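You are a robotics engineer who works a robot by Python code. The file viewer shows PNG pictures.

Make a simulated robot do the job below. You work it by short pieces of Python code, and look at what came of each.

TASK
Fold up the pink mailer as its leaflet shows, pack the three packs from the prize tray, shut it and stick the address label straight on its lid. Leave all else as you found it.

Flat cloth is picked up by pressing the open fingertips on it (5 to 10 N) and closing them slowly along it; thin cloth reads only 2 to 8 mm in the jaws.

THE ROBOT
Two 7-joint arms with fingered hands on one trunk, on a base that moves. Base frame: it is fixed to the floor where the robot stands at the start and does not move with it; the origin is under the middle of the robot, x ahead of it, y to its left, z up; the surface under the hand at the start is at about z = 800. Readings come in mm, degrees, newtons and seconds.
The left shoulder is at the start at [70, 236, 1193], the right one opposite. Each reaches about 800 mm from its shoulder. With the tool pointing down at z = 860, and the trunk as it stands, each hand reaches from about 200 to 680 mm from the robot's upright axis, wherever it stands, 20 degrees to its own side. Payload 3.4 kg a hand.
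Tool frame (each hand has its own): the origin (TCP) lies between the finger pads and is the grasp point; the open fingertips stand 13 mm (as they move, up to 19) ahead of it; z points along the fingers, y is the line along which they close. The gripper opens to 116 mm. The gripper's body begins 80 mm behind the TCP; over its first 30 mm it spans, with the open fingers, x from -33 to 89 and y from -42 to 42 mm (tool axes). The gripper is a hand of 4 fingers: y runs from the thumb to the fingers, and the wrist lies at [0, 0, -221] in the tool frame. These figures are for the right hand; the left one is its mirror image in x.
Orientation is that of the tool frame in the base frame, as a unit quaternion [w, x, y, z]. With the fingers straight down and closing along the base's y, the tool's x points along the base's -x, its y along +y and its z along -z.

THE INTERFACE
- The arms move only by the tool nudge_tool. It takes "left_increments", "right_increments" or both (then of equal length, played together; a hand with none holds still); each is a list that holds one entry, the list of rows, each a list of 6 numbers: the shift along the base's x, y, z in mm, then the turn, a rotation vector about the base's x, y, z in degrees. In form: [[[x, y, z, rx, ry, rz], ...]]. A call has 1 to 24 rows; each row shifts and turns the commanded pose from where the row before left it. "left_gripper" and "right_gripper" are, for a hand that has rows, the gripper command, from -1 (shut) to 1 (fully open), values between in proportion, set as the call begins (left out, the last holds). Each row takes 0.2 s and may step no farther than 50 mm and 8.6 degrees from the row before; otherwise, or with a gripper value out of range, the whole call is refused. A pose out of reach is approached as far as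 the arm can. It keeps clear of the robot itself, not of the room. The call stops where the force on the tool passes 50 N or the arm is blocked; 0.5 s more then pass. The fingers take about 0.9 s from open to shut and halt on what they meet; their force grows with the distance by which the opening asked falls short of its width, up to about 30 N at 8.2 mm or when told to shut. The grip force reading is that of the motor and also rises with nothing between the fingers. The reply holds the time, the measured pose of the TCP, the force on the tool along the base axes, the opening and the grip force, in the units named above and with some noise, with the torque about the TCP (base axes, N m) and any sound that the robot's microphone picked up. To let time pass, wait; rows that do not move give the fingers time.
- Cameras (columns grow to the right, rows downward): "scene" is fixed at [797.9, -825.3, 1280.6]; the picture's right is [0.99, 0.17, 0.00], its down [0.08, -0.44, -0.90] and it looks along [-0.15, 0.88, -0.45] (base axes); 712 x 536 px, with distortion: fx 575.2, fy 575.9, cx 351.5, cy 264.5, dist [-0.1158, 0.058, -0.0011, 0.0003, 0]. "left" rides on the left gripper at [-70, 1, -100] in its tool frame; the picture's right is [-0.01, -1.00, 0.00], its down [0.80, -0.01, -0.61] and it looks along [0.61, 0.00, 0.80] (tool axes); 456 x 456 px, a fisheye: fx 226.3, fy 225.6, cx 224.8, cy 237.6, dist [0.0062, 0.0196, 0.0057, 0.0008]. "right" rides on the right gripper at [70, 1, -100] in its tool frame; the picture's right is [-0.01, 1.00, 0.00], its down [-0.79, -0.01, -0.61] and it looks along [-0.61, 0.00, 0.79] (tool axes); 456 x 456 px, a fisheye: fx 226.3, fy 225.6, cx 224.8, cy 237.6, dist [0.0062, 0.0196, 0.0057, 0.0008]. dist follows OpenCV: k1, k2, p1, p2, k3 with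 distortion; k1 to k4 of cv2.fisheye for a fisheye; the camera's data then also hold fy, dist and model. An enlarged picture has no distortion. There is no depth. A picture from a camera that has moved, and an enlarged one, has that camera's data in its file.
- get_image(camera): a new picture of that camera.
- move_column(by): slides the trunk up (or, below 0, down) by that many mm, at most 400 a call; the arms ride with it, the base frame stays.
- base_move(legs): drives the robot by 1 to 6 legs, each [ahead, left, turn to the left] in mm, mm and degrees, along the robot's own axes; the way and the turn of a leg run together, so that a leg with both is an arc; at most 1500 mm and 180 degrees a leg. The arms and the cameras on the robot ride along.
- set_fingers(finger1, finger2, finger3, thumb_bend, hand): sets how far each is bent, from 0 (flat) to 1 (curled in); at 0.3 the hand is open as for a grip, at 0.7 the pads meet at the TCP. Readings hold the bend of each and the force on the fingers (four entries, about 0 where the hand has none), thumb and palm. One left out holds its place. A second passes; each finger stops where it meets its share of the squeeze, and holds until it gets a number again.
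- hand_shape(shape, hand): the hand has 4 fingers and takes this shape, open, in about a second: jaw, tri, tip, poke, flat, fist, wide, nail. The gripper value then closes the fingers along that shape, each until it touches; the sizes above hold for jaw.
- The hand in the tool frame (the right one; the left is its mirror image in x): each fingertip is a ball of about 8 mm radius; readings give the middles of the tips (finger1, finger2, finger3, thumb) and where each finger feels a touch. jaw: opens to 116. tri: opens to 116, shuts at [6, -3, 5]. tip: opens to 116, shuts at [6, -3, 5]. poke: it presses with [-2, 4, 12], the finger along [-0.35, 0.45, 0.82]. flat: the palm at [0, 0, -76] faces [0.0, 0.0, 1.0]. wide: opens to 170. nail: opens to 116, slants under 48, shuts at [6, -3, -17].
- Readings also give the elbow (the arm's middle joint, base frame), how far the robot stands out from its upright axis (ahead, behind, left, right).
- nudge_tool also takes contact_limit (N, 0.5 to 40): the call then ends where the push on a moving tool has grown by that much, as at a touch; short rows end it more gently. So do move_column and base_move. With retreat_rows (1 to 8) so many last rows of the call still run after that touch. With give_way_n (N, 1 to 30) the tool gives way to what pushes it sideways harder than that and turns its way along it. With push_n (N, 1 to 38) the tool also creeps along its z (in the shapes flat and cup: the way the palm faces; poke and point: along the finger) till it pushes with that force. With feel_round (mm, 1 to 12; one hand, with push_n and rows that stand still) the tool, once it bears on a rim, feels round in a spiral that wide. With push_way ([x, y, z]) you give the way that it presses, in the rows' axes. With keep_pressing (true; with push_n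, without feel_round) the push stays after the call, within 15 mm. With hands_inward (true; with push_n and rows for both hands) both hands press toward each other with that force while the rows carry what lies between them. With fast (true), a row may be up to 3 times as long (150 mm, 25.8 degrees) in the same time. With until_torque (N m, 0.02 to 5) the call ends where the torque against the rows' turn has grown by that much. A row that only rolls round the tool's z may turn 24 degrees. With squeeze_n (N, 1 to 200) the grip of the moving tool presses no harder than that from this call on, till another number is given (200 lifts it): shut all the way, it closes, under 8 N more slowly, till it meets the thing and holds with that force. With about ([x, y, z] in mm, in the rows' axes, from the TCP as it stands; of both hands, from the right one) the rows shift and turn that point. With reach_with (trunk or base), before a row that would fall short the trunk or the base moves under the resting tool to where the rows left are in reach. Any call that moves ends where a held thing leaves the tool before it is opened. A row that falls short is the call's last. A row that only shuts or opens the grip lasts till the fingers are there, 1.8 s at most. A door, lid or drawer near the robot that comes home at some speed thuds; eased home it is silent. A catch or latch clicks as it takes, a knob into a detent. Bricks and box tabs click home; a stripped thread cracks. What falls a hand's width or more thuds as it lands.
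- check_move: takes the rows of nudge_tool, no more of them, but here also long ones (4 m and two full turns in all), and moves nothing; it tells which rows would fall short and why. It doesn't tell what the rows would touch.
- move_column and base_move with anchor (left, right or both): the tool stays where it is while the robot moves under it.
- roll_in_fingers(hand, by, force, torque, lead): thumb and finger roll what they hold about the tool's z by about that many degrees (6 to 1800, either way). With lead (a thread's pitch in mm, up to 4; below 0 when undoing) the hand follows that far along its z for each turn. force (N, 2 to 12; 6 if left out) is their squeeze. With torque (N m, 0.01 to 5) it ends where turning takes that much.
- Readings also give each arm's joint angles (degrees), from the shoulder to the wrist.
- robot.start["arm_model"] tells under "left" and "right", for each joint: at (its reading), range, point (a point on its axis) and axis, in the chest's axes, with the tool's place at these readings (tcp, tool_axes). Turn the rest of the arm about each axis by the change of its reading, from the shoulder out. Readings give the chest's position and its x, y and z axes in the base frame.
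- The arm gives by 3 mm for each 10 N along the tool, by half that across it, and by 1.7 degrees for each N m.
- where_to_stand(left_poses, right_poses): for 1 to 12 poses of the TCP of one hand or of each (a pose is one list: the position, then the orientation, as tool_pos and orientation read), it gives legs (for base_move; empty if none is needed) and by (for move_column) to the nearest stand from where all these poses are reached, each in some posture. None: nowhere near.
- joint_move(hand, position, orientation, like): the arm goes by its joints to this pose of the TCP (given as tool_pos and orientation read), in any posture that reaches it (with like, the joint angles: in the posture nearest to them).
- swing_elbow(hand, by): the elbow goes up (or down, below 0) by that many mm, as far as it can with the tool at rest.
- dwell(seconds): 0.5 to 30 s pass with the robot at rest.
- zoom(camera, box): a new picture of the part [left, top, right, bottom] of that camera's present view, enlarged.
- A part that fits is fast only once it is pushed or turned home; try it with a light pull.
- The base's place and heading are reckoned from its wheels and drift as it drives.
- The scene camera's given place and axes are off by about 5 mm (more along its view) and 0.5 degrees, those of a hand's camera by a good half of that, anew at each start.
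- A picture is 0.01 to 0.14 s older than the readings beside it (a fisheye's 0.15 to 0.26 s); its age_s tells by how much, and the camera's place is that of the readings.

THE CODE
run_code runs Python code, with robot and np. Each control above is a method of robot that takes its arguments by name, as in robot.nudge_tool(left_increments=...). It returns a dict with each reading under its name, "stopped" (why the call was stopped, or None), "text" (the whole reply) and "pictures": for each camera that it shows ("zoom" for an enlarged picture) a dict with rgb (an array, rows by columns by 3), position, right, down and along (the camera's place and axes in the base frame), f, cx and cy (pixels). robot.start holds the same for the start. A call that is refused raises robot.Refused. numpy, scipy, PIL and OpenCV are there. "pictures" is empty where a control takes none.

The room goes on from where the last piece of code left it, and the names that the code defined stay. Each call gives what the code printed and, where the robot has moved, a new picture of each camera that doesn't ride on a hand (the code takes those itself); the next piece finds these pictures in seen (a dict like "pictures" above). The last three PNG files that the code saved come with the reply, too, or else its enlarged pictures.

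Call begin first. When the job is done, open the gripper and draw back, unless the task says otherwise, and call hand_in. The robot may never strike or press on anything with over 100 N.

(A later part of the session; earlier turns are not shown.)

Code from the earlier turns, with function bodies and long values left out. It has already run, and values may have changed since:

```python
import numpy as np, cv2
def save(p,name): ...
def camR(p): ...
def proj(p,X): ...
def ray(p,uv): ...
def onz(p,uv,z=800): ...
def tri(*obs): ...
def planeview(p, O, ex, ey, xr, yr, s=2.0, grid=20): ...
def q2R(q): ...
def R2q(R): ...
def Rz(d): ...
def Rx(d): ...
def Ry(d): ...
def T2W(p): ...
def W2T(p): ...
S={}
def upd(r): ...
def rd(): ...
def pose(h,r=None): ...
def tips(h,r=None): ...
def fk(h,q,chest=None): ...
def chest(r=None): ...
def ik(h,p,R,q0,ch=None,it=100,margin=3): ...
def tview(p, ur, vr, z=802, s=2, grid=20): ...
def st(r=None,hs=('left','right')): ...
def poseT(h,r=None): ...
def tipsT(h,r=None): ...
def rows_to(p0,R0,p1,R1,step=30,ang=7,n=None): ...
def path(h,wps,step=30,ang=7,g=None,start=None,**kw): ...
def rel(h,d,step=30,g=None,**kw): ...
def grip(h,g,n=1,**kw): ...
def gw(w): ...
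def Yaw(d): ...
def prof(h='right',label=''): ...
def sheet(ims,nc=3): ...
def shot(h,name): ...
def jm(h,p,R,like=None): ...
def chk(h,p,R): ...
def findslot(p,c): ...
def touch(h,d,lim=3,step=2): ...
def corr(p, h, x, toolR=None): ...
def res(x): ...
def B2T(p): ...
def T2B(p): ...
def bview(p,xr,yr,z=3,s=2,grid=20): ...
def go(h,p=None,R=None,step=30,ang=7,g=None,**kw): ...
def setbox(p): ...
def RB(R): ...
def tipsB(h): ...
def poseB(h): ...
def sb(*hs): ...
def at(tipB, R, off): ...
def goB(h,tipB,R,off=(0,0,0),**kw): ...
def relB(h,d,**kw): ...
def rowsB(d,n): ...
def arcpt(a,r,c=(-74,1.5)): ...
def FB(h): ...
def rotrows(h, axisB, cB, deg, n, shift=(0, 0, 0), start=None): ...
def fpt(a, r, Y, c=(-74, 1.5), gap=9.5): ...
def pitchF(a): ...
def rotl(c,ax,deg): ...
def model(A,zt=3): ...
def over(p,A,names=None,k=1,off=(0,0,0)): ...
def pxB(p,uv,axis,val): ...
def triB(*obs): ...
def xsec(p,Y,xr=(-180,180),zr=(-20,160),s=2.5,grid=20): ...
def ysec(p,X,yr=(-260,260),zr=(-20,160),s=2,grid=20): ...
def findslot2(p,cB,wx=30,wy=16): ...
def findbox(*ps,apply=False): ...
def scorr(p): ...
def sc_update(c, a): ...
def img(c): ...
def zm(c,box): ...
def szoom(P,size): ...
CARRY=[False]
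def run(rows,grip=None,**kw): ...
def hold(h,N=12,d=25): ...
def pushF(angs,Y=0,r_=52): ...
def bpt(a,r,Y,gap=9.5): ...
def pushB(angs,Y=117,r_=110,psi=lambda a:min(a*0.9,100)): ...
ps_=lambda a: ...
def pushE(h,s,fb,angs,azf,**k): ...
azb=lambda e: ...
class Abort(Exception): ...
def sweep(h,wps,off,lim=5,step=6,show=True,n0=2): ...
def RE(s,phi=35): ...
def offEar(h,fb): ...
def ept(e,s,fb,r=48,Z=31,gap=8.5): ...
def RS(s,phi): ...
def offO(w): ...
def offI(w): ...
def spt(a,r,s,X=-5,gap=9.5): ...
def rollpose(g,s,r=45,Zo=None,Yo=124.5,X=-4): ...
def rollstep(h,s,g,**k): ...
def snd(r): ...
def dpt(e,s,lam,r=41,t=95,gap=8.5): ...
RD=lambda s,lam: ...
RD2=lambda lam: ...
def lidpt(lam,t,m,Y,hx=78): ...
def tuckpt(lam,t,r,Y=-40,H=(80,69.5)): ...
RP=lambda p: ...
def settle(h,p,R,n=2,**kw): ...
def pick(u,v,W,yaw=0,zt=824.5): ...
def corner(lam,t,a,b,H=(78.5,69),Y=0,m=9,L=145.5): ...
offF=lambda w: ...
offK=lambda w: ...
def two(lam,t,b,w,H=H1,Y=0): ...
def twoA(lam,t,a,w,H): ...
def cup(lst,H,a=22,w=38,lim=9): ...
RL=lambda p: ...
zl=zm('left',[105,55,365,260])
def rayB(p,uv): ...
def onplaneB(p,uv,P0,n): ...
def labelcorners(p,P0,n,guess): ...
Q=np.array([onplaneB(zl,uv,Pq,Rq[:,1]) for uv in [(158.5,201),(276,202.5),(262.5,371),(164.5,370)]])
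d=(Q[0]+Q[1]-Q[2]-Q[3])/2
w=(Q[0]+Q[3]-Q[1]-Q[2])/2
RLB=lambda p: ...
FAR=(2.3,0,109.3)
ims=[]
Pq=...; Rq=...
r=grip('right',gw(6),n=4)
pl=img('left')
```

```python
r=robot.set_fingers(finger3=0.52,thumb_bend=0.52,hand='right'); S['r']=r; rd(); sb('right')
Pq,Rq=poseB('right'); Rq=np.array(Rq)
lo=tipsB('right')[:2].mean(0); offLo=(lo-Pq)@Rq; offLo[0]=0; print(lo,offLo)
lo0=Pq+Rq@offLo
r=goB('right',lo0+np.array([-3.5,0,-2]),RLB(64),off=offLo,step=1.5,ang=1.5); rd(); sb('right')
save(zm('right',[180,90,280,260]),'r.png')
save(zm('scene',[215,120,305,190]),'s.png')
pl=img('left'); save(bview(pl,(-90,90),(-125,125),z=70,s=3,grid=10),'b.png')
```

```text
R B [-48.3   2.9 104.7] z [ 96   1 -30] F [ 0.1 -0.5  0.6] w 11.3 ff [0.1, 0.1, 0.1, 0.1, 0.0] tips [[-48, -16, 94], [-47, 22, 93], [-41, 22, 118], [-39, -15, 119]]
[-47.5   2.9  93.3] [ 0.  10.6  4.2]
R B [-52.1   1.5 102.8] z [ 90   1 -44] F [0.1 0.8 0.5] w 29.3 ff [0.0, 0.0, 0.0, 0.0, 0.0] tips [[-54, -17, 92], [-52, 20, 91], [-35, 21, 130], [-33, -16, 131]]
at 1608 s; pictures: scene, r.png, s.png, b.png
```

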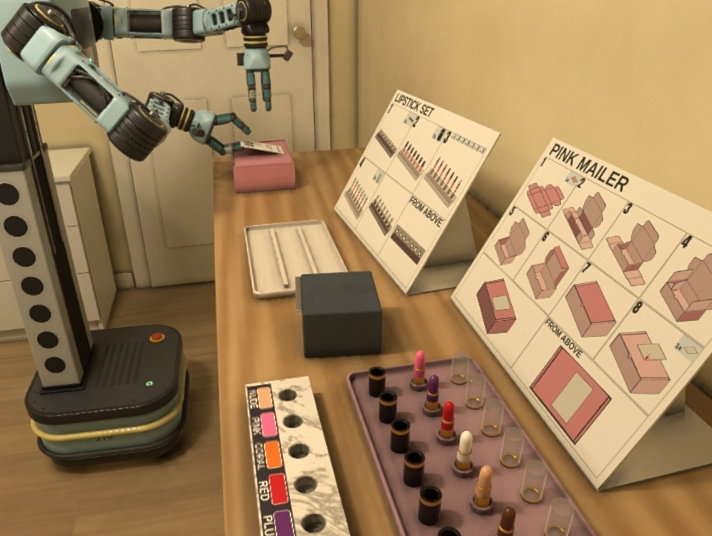

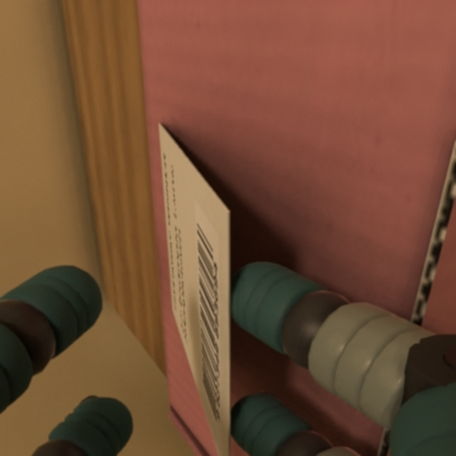

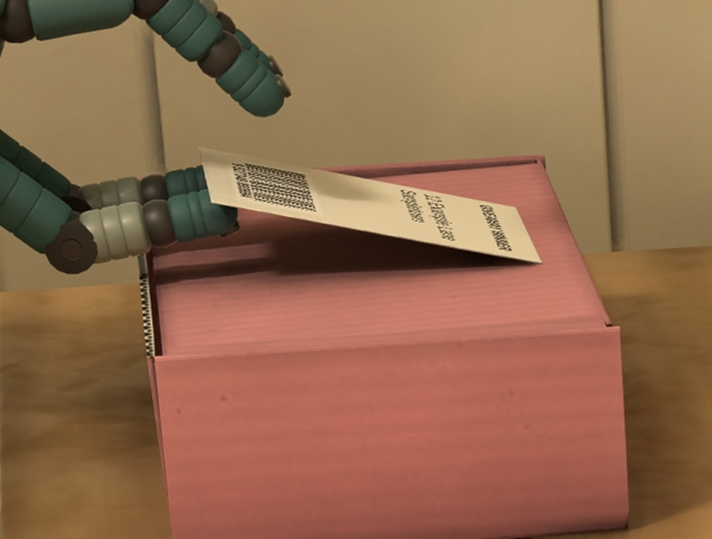

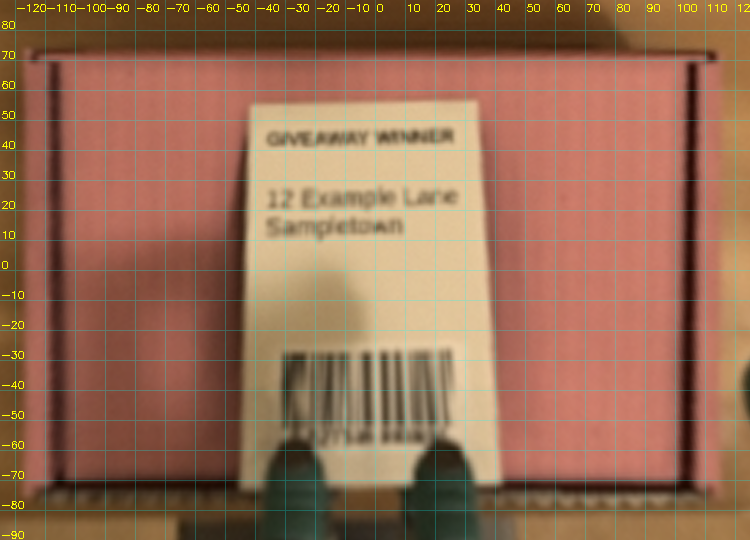

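```python
def labmeas(p,show=True,name='b.png'):
    im=bview(p,(-90,90),(-125,125),z=70,s=3,grid=10)
    if show: save(im,name)
r=goB('right',np.array([-54,4.2,83.5]),RLB(55),off=offLo,step=1.2,ang=1.2,contact_limit=2); rd(); sb('right')
save(zm('right',[170,90,290,260]),'r.png')
save(zm('scene',[215,120,305,190]),'s.png')
pl=img('left'); labmeas(pl)
```

```text
R B [-49.8   5.8  92.5] z [ 82   1 -57] F [-0.4 -0.2  0.1] w 29.3 ff [0.0, 0.1, 0.0, 0.1, 0.0] tips [[-53, -13, 82], [-52, 25, 81], [-27, 25, 117], [-26, -12, 118]]
at 1611 s; pictures: scene, r.png, s.png, b.png
```

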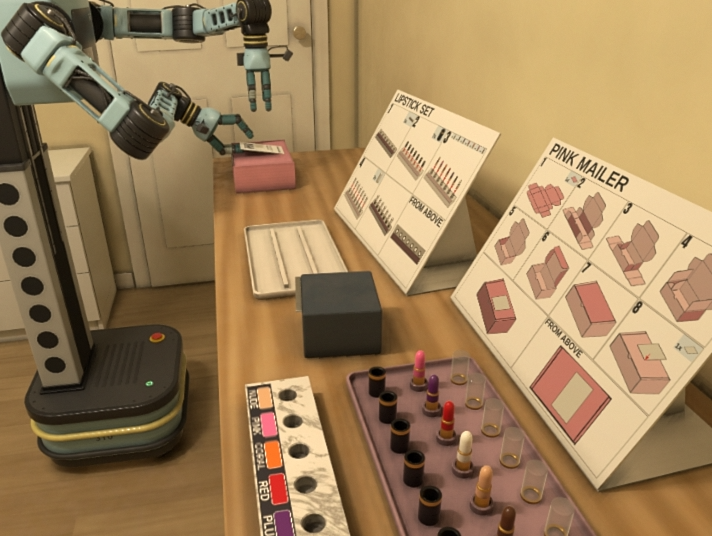

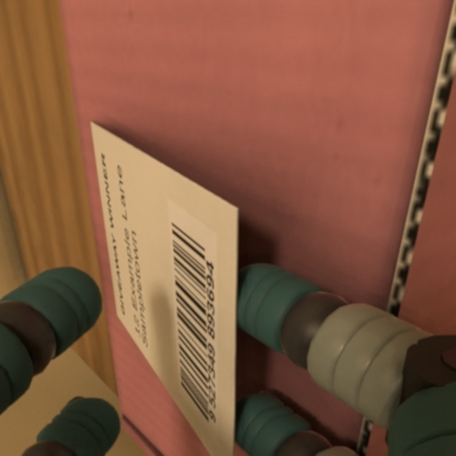

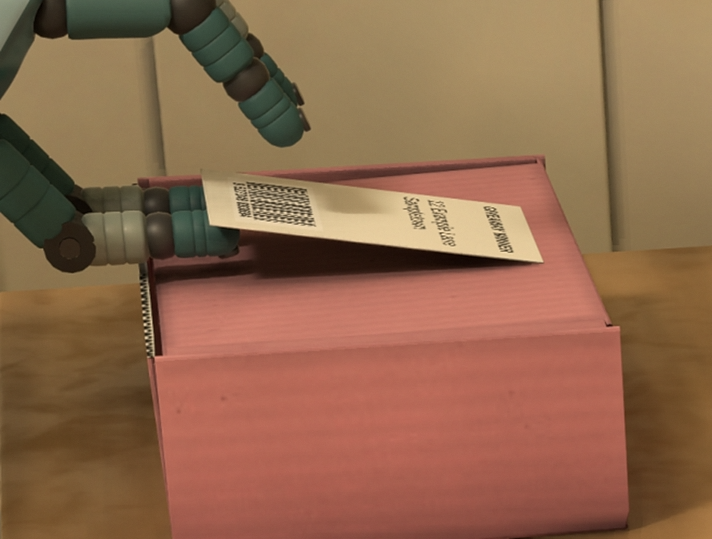

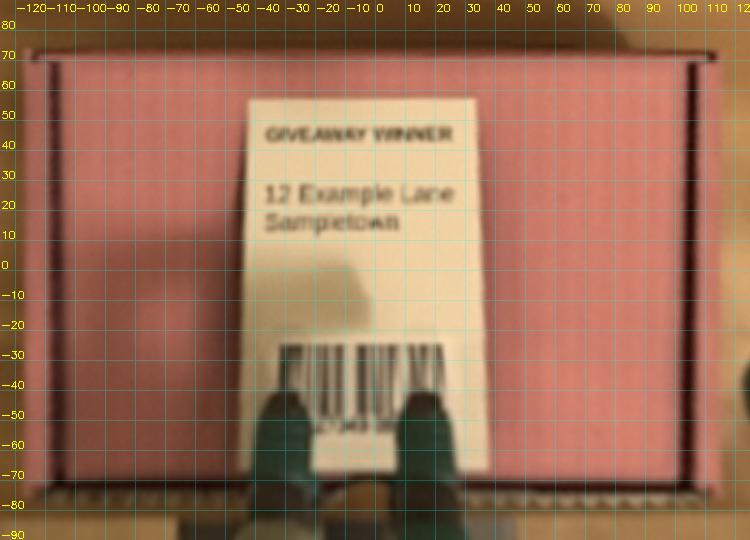

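```python
r=goB('right',np.array([-60,4.6,83]),RLB(55),off=offLo,step=0.8,ang=1); rd(); sb('right')
a=zm('scene',[215,120,305,190])['rgb']
r=goB('right',np.array([-72,4.6,83]),RLB(55),off=offLo,step=1,ang=1); print(snd(r)); rd(); sb('right')
save(zm('right',[150,70,300,260]),'r.png')
b=zm('scene',[215,120,305,190])['rgb']; save(np.hstack([a,b]),'s.png')
pl=img('left'); labmeas(pl)
```

```text
R B [-57.5   4.1  97.3] z [ 82   1 -57] F [ 0.2  0.  -0.1] w 29.3 ff [0.0, 0.1, 0.1, 0.0, 0.0] tips [[-61, -15, 87], [-60, 23, 86], [-35, 24, 122], [-34, -14, 122]]
[]
R B [-67.5   5.6  94. ] z [ 82   1 -58] F [ 0.5 -0.5 -0.3] w 29.3 ff [0.0, 0.0, 0.0, 0.1, 0.0] tips [[-71, -13, 84], [-70, 24, 82], [-44, 25, 119], [-44, -12, 119]]
at 1617 s; pictures: scene, r.png, s.png, b.png
```

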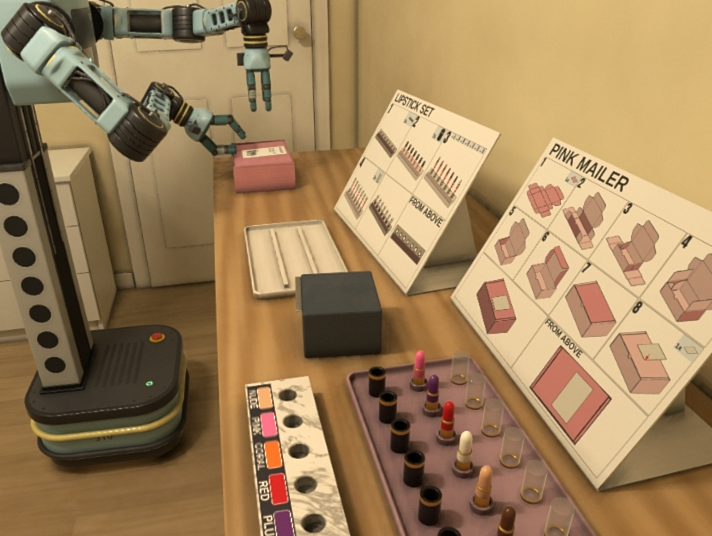

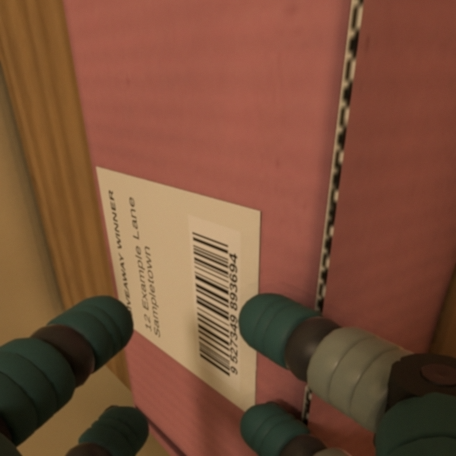

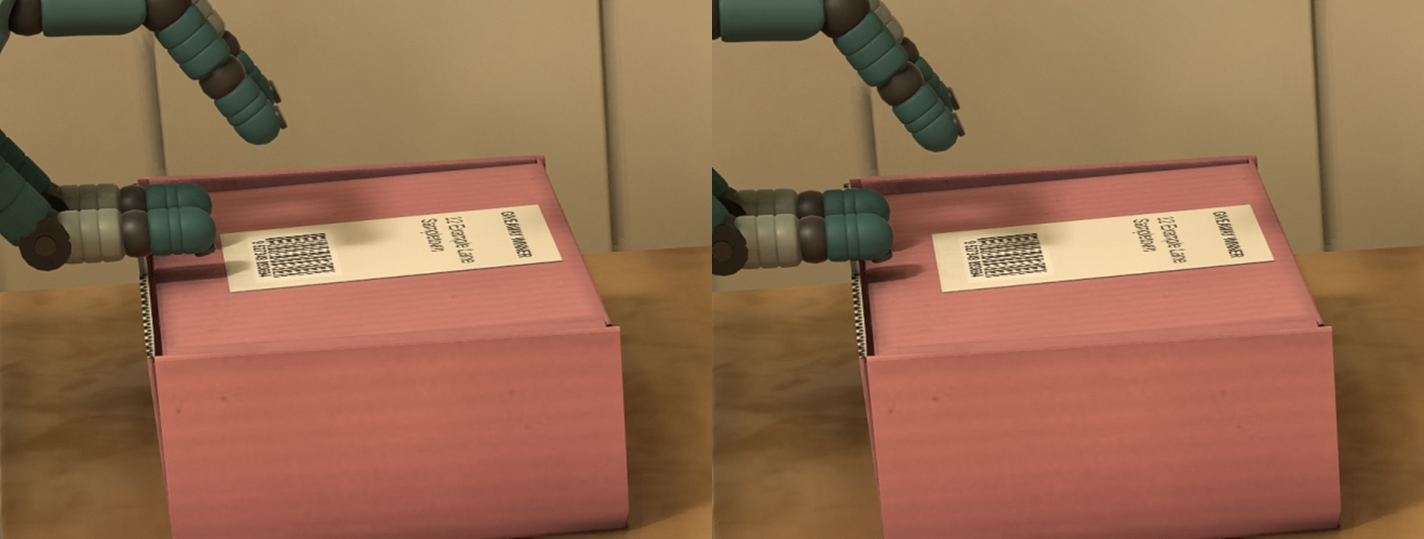

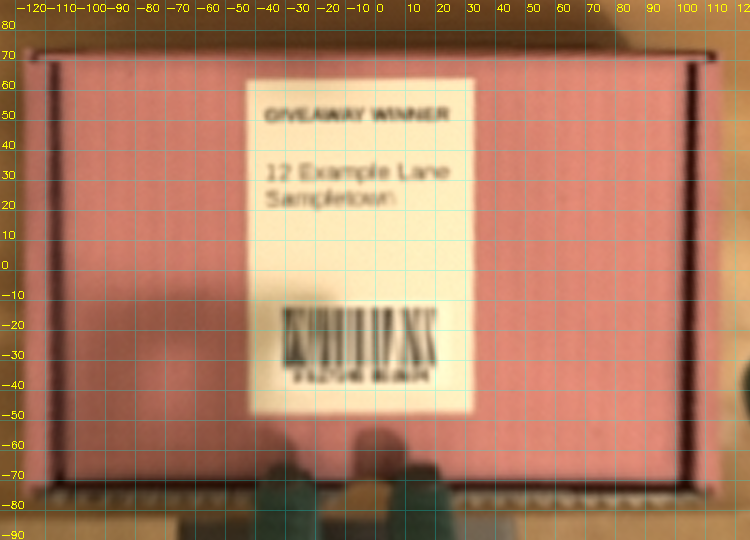

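```python
r=relB('right',(-15,0,25),step=5)
r=goB('right',(-90,-120,150),RP(55),step=15,g=gw(60),squeeze_n=200)
r=goB('right',(-70,-230,170),RP(30),step=20); st(hs=['right'])
RPR=Ry(-1.3)@Yaw(0)
r=goB('left',(8,5,100),RPR,step=12,g=gw(30)); 
r=goB('left',(8,5,88),RPR,step=3); rd(); sb('left')
pl=img('left'); labmeas(pl,name='b0.png')
for i in range(12):
    r=relB('left',(0,0,-0.8),step=1); rd()
    ff=S['r']['left_finger_forces'] if 'left_finger_forces' in S['r'] else None
    if ff is None: print([k for k in S['r'].keys()]); break
    print(poseB('left')[0].round(1),ff,FB('left').round(1))
    if sum(ff)>0.6: break
```

```text
R T [425.7 210.7 969.4] z [ 50  -2 -86] y [-86   3 -50] F [-0.2  0.3 -0.1] w 59.5 ff [0.0, 0.0, 0.1, 0.0, 0.0, 0.0] q [  55   74  -63  138   52  -78 -116]
L B [ 7.7  4.1 89.7] z [   3   -1 -100] F [-0.2  0.1 -1.6] w 29.7 ff [0.0, 0.0, 0.0, 0.0, 0.0] tips [[27, 27, 86], [-11, 26, 84], [-12, -19, 85], [26, -19, 85]]
['stopped', 'text', 't', 'left_tool_pos', 'left_orientation', 'left_ft_force', 'left_mean force', 'left_torque', 'left_gripper_width', 'left_grasp_force', 'left_shape', 'left_bend', 'left_finger forces', 'left_fingertips', 'left_joint angles', 'left_elbow', 'right_tool_pos', 'right_orientation', 'right_ft_force', 'right_mean force', 'right_torque', 'right_gripper_width', 'right_grasp_force', 'right_shape', 'right_bend', 'right_finger forces', 'right_fingertips', 'right_joint angles', 'right_elbow', 'trunk travel left (down, up)', 'robot x, y, heading', 'stands out', 'chest position', 'chest axes', 'pictures']
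at 1629 s; pictures: scene, b0.png
```

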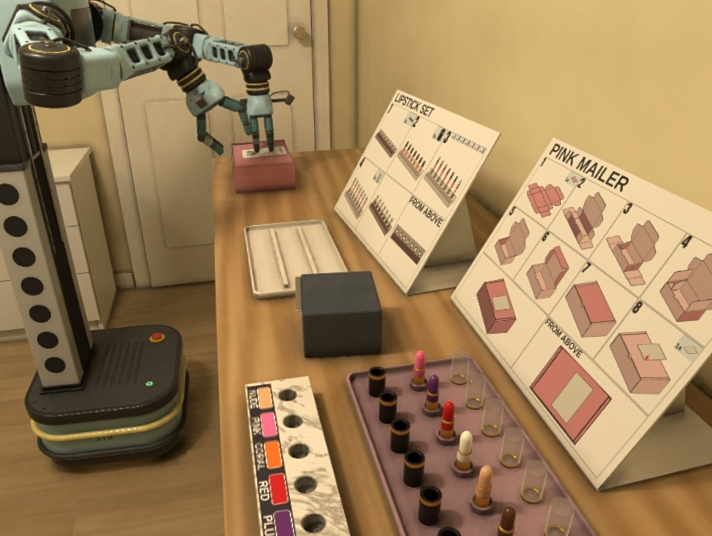

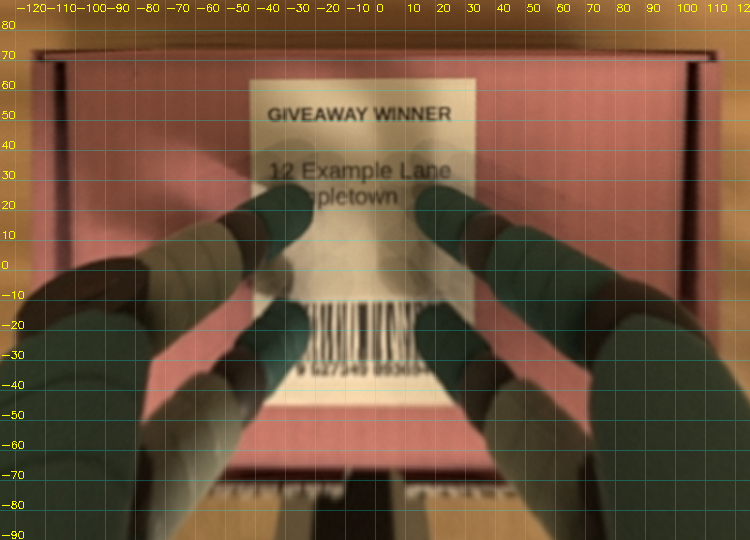

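```python
z=88.0
for i in range(16):
    z-=0.7
    r=relB('left',(0,0,-0.7),step=1); rd()
    ff=S['r']['left_finger forces']
    print(poseB('left')[0].round(1),ff,FB('left').round(1))
    if sum(ff)>0.55: break
pl=img('left'); labmeas(pl,name='b0.png')
```

```text
[ 8.5  6.1 88.7] [0.1, 0.0, 0.0, 0.0, 0.0, 0.0] [ 0.3 -0.1 -0.6]
[ 8.3  6.1 86.8] [0.1, 0.1, 0.0, 0.1, 0.1, 0.0] [ 0.2 -0.1  0.2]
[ 8.3  6.1 86.8] [0.0, 0.0, 0.0, 0.0, 0.0, 0.1] [-1.2 -0.3 -0.8]
[ 7.2  5.1 86.4] [0.0, 0.1, 0.0, 0.1, 0.0, 0.0] [-0.4  0.1 -0.5]
[ 8.3  5.8 86.7] [0.0, 0.0, 0.1, 0.1, 0.0, 0.1] [ 0.   0.1 -0.3]
[ 9.2  4.8 85.7] [0.0, 0.0, 0.0, 0.0, 0.0, 0.0] [ 0.9 -0.  -0.3]
[ 8.3  4.9 83.4] [0.0, 0.2, 0.0, 0.1, 0.1, 0.0] [-0.4 -0.7  1. ]
[ 8.3  4.9 83.3] [0.0, 0.0, 0.1, 0.0, 0.0, 0.0] [-0.3 -0.2  0.2]
[ 8.6  5.2 83. ] [0.3, 0.0, 0.0, 0.1, 1.2, 0.0] [0.2 0.3 1.8]
at 1637 s; pictures: scene, b0.png
```

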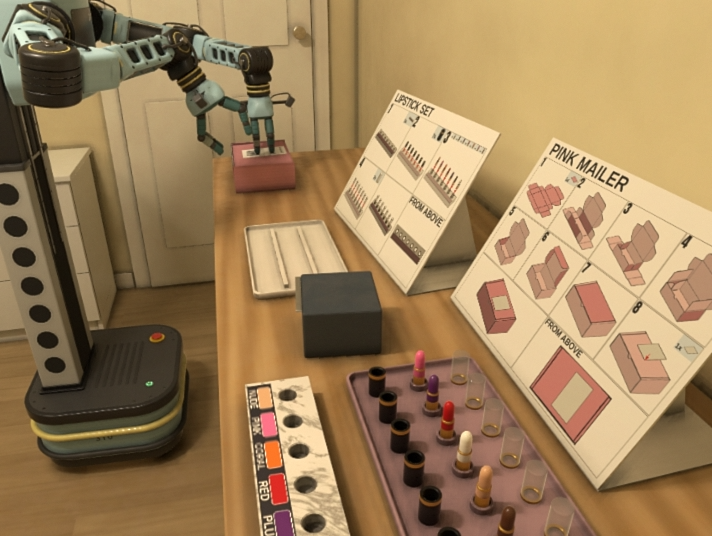

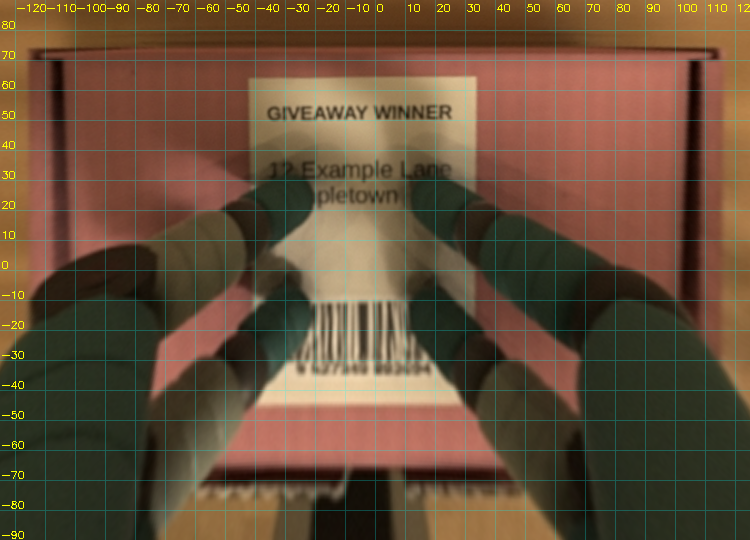

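```python
d=np.array([-2.7,-1.4,-0.1]); dW=T2W(B2T(d))-T2W(B2T(np.zeros(3)))
rows=[list(dW/4)+[0,0,0]]*4
r=robot.nudge_tool(left_increments=[[[float(x) for x in q] for q in rows]],push_n=2); S['r']=r; print(r['stopped'],snd(r)); rd(); sb('left')
pl=img('left'); labmeas(pl,name='b1.png')
save(zm('scene',[215,120,305,190]),'s.png')
```

```text
None []
L B [ 5.7  3.2 82.9] z [   3    0 -100] F [0.9 0.4 4.3] w 30.6 ff [4.0, 0.0, 0.0, 0.0, 0.1] tips [[25, 26, 79], [-13, 26, 78], [-14, -20, 78], [24, -20, 79]]
at 1639 s; pictures: scene, b1.png, s.png
```

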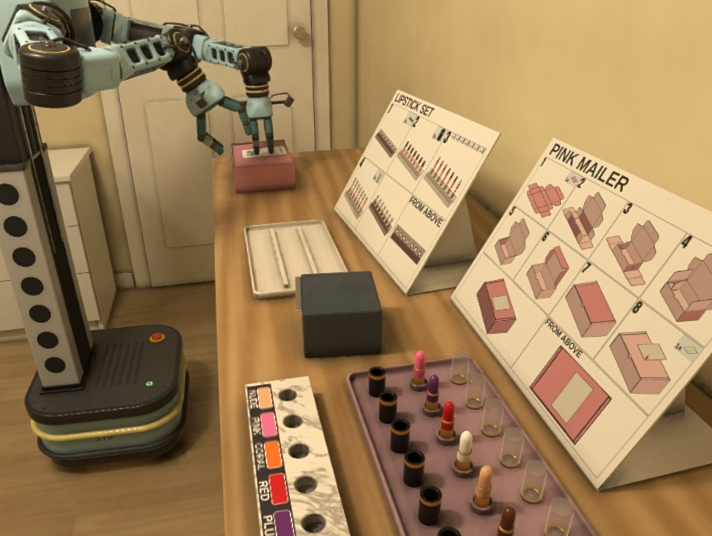

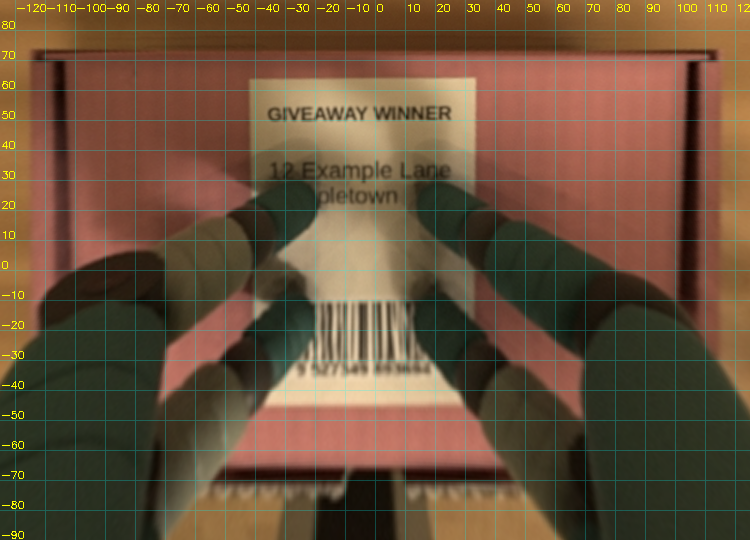

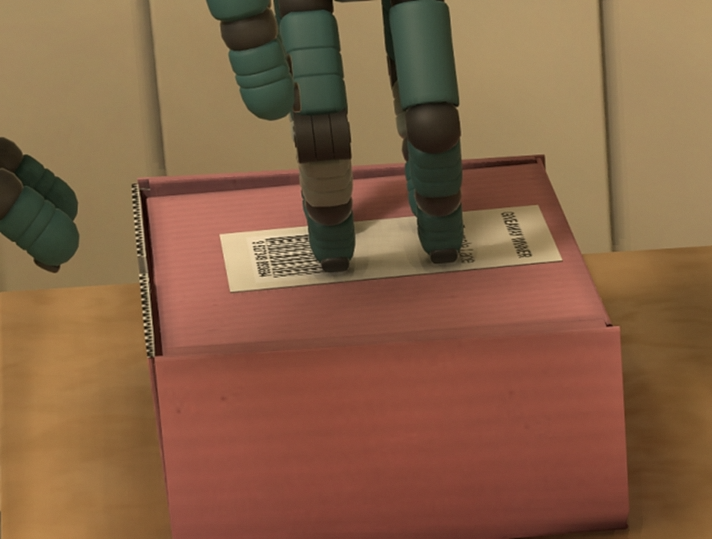

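```python
def press(N=9,n=12):
    r=robot.nudge_tool(left_increments=[[[0,0,0,0,0,0]]*n],push_n=N); S['r']=r
    print('press',r['stopped'],snd(r),FB('left').round(1),r['left_finger forces'],poseB('left')[0].round(1))
press(10,14)
for X,w,p in [(37,42,-1.8),(-20,42,-2.3),(8,10,-2.0)]:
    Pq=poseB('left')[0]
    r=goB('left',(Pq[0],Pq[1],92),RPR,step=3)
    r=goB('left',(X,5,90),Ry(p)@Yaw(0),step=6,g=gw(w)); rd()
    r=goB('left',(X,5,79),Ry(p)@Yaw(0),step=1.5,contact_limit=2)
    press(10,14)
Pq=poseB('left')[0]
r=goB('left',(Pq[0],Pq[1],95),RPR,step=3)
r=goB('left',(-5,3,190),Yaw(0),step=15,g=1); rd(); rd()
pl=img('left'); save(pl,'l.png'); labmeas(pl,name='b1.png')
save(zm('scene',[220,130,305,200]),'s.png')
```

```text
press None [] [ 1.2  0.8 10.5] [4.9, 1.8, 1.6, 0.0, 2.1, 0.0] [ 5.6  3.7 83.5]
STOP: stopped in row 6 (left hand): the force on the tool changed by as much
press None [] [-0.3  0.1  8. ] [0.0, 5.0, 1.6, 0.1, 2.1, 0.0] [36.5  4.4 83.8]
STOP: stopped in row 8 (left hand): the force on the tool changed by as much
press None [] [ 1.8  2.1 10.1] [0.0, 5.6, 2.4, 0.1, 1.9, 0.0] [-20.5   5.8  81.3]
STOP: stopped in row 6 (left hand): the force on the tool changed by as much
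press None [] [-0.1  1.2 10.2] [2.5, 5.0, 0.6, 0.0, 2.5, 0.0] [ 8.5  5.6 83.8]
at 1672 s; pictures: scene, l.png, b1.png, s.png
```

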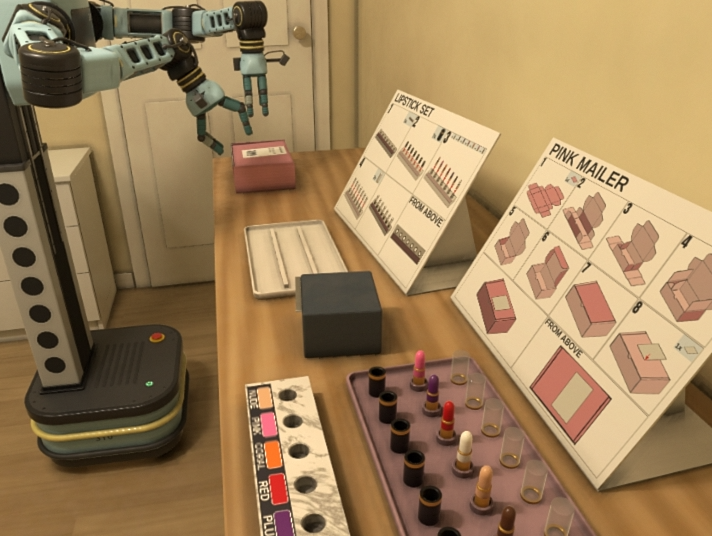

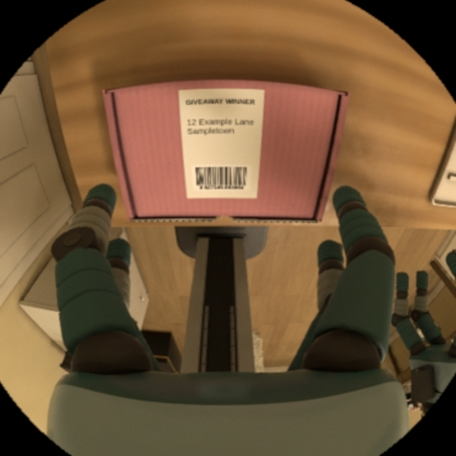

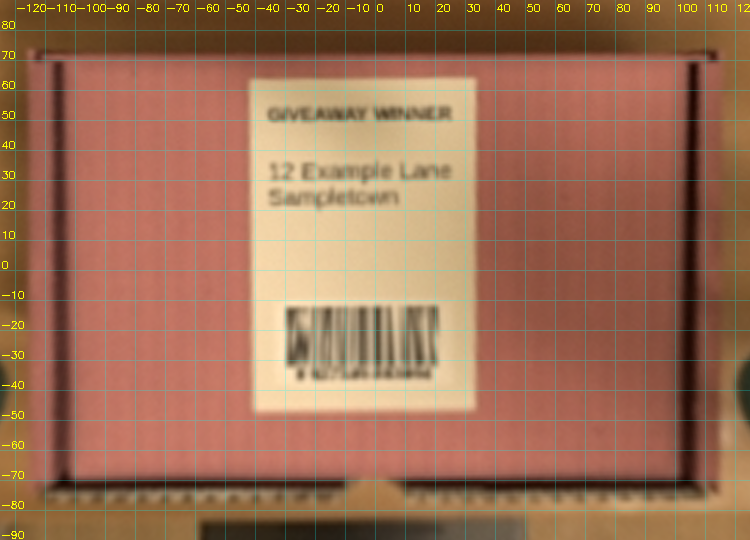

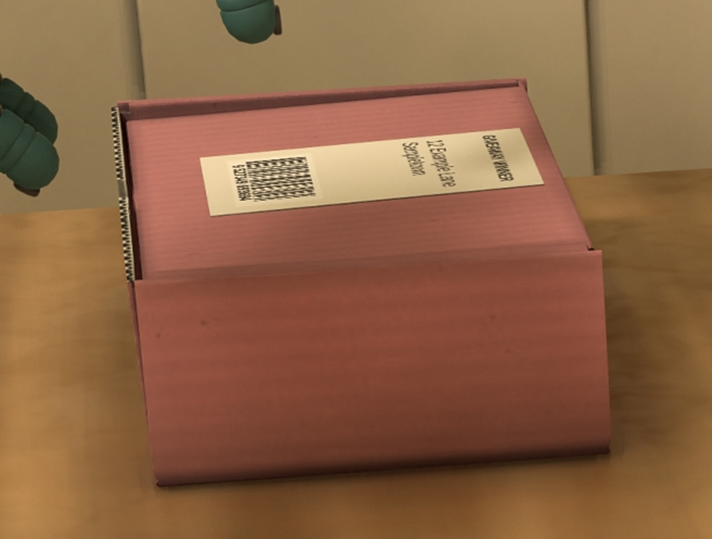

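```python
r=go('right',np.array([400,230,1000]),RP(5),step=20,g=1)
r=go('right',np.array([380,330,960]),Ry(-12)@Yaw(0),step=20); rd()
pr=img('right'); save(zm('right',[200,130,420,350]),'r.png')
r=go('right',np.array([400,200,1030]),Yaw(0),step=25)
r=go('left',np.array([400,690,1030]),Yaw(0),step=25)
r=robot.base_move(legs=[[-120,0,0]]); S['r']=r; print(r['stopped'])
r=robot.dwell(seconds=20); print(snd(r)); rd(); st()
save(zm('scene',[220,130,305,200]),'s.png')
save(zm('scene',[225,200,560,536]),'t.png')
```

```text
None
[]
L T [ 279.2  694.2 1031.2] z [   0    0 -100] y [  0 100   0] F [-0.5 -0.4 -0.8] w 115.8 ff [0.1, 0.1, 0.0, 0.1, 0.0, 0.1] q [ 80  63 -69 120 -88 102 -32]
R T [ 276.   202.9 1032. ] z [   1    0 -100] y [  0 100   0] F [-0.2 -0.  -0.1] w 115.6 ff [0.0, 0.0, 0.0, 0.1, 0.0, 0.0] q [  69   61  -56  117   87 -108  -40]
at 1704 s; pictures: scene, r.png, s.png, t.png
```

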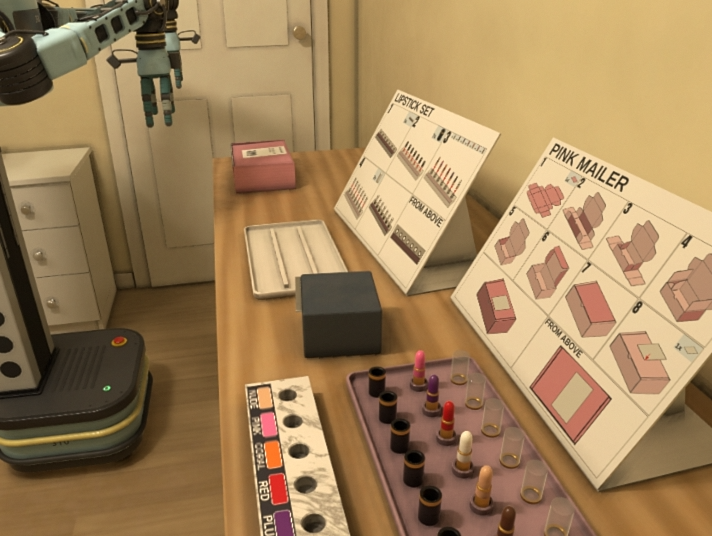

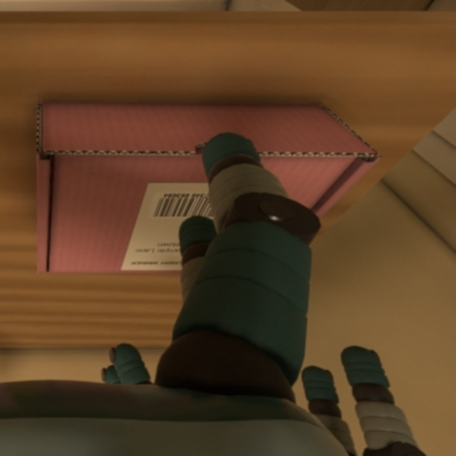

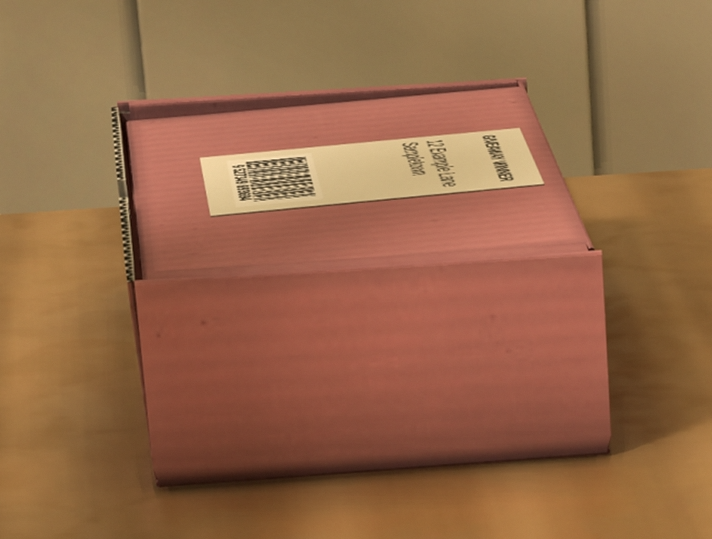

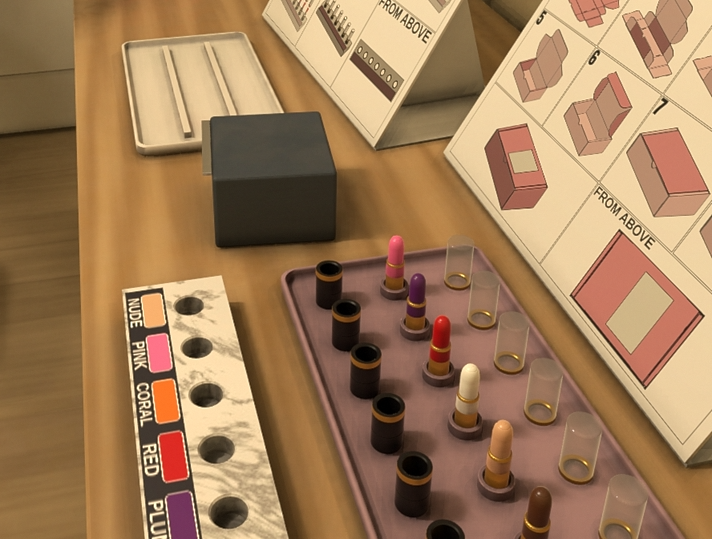

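Request:
hand_in()

```text
Handed in.
```

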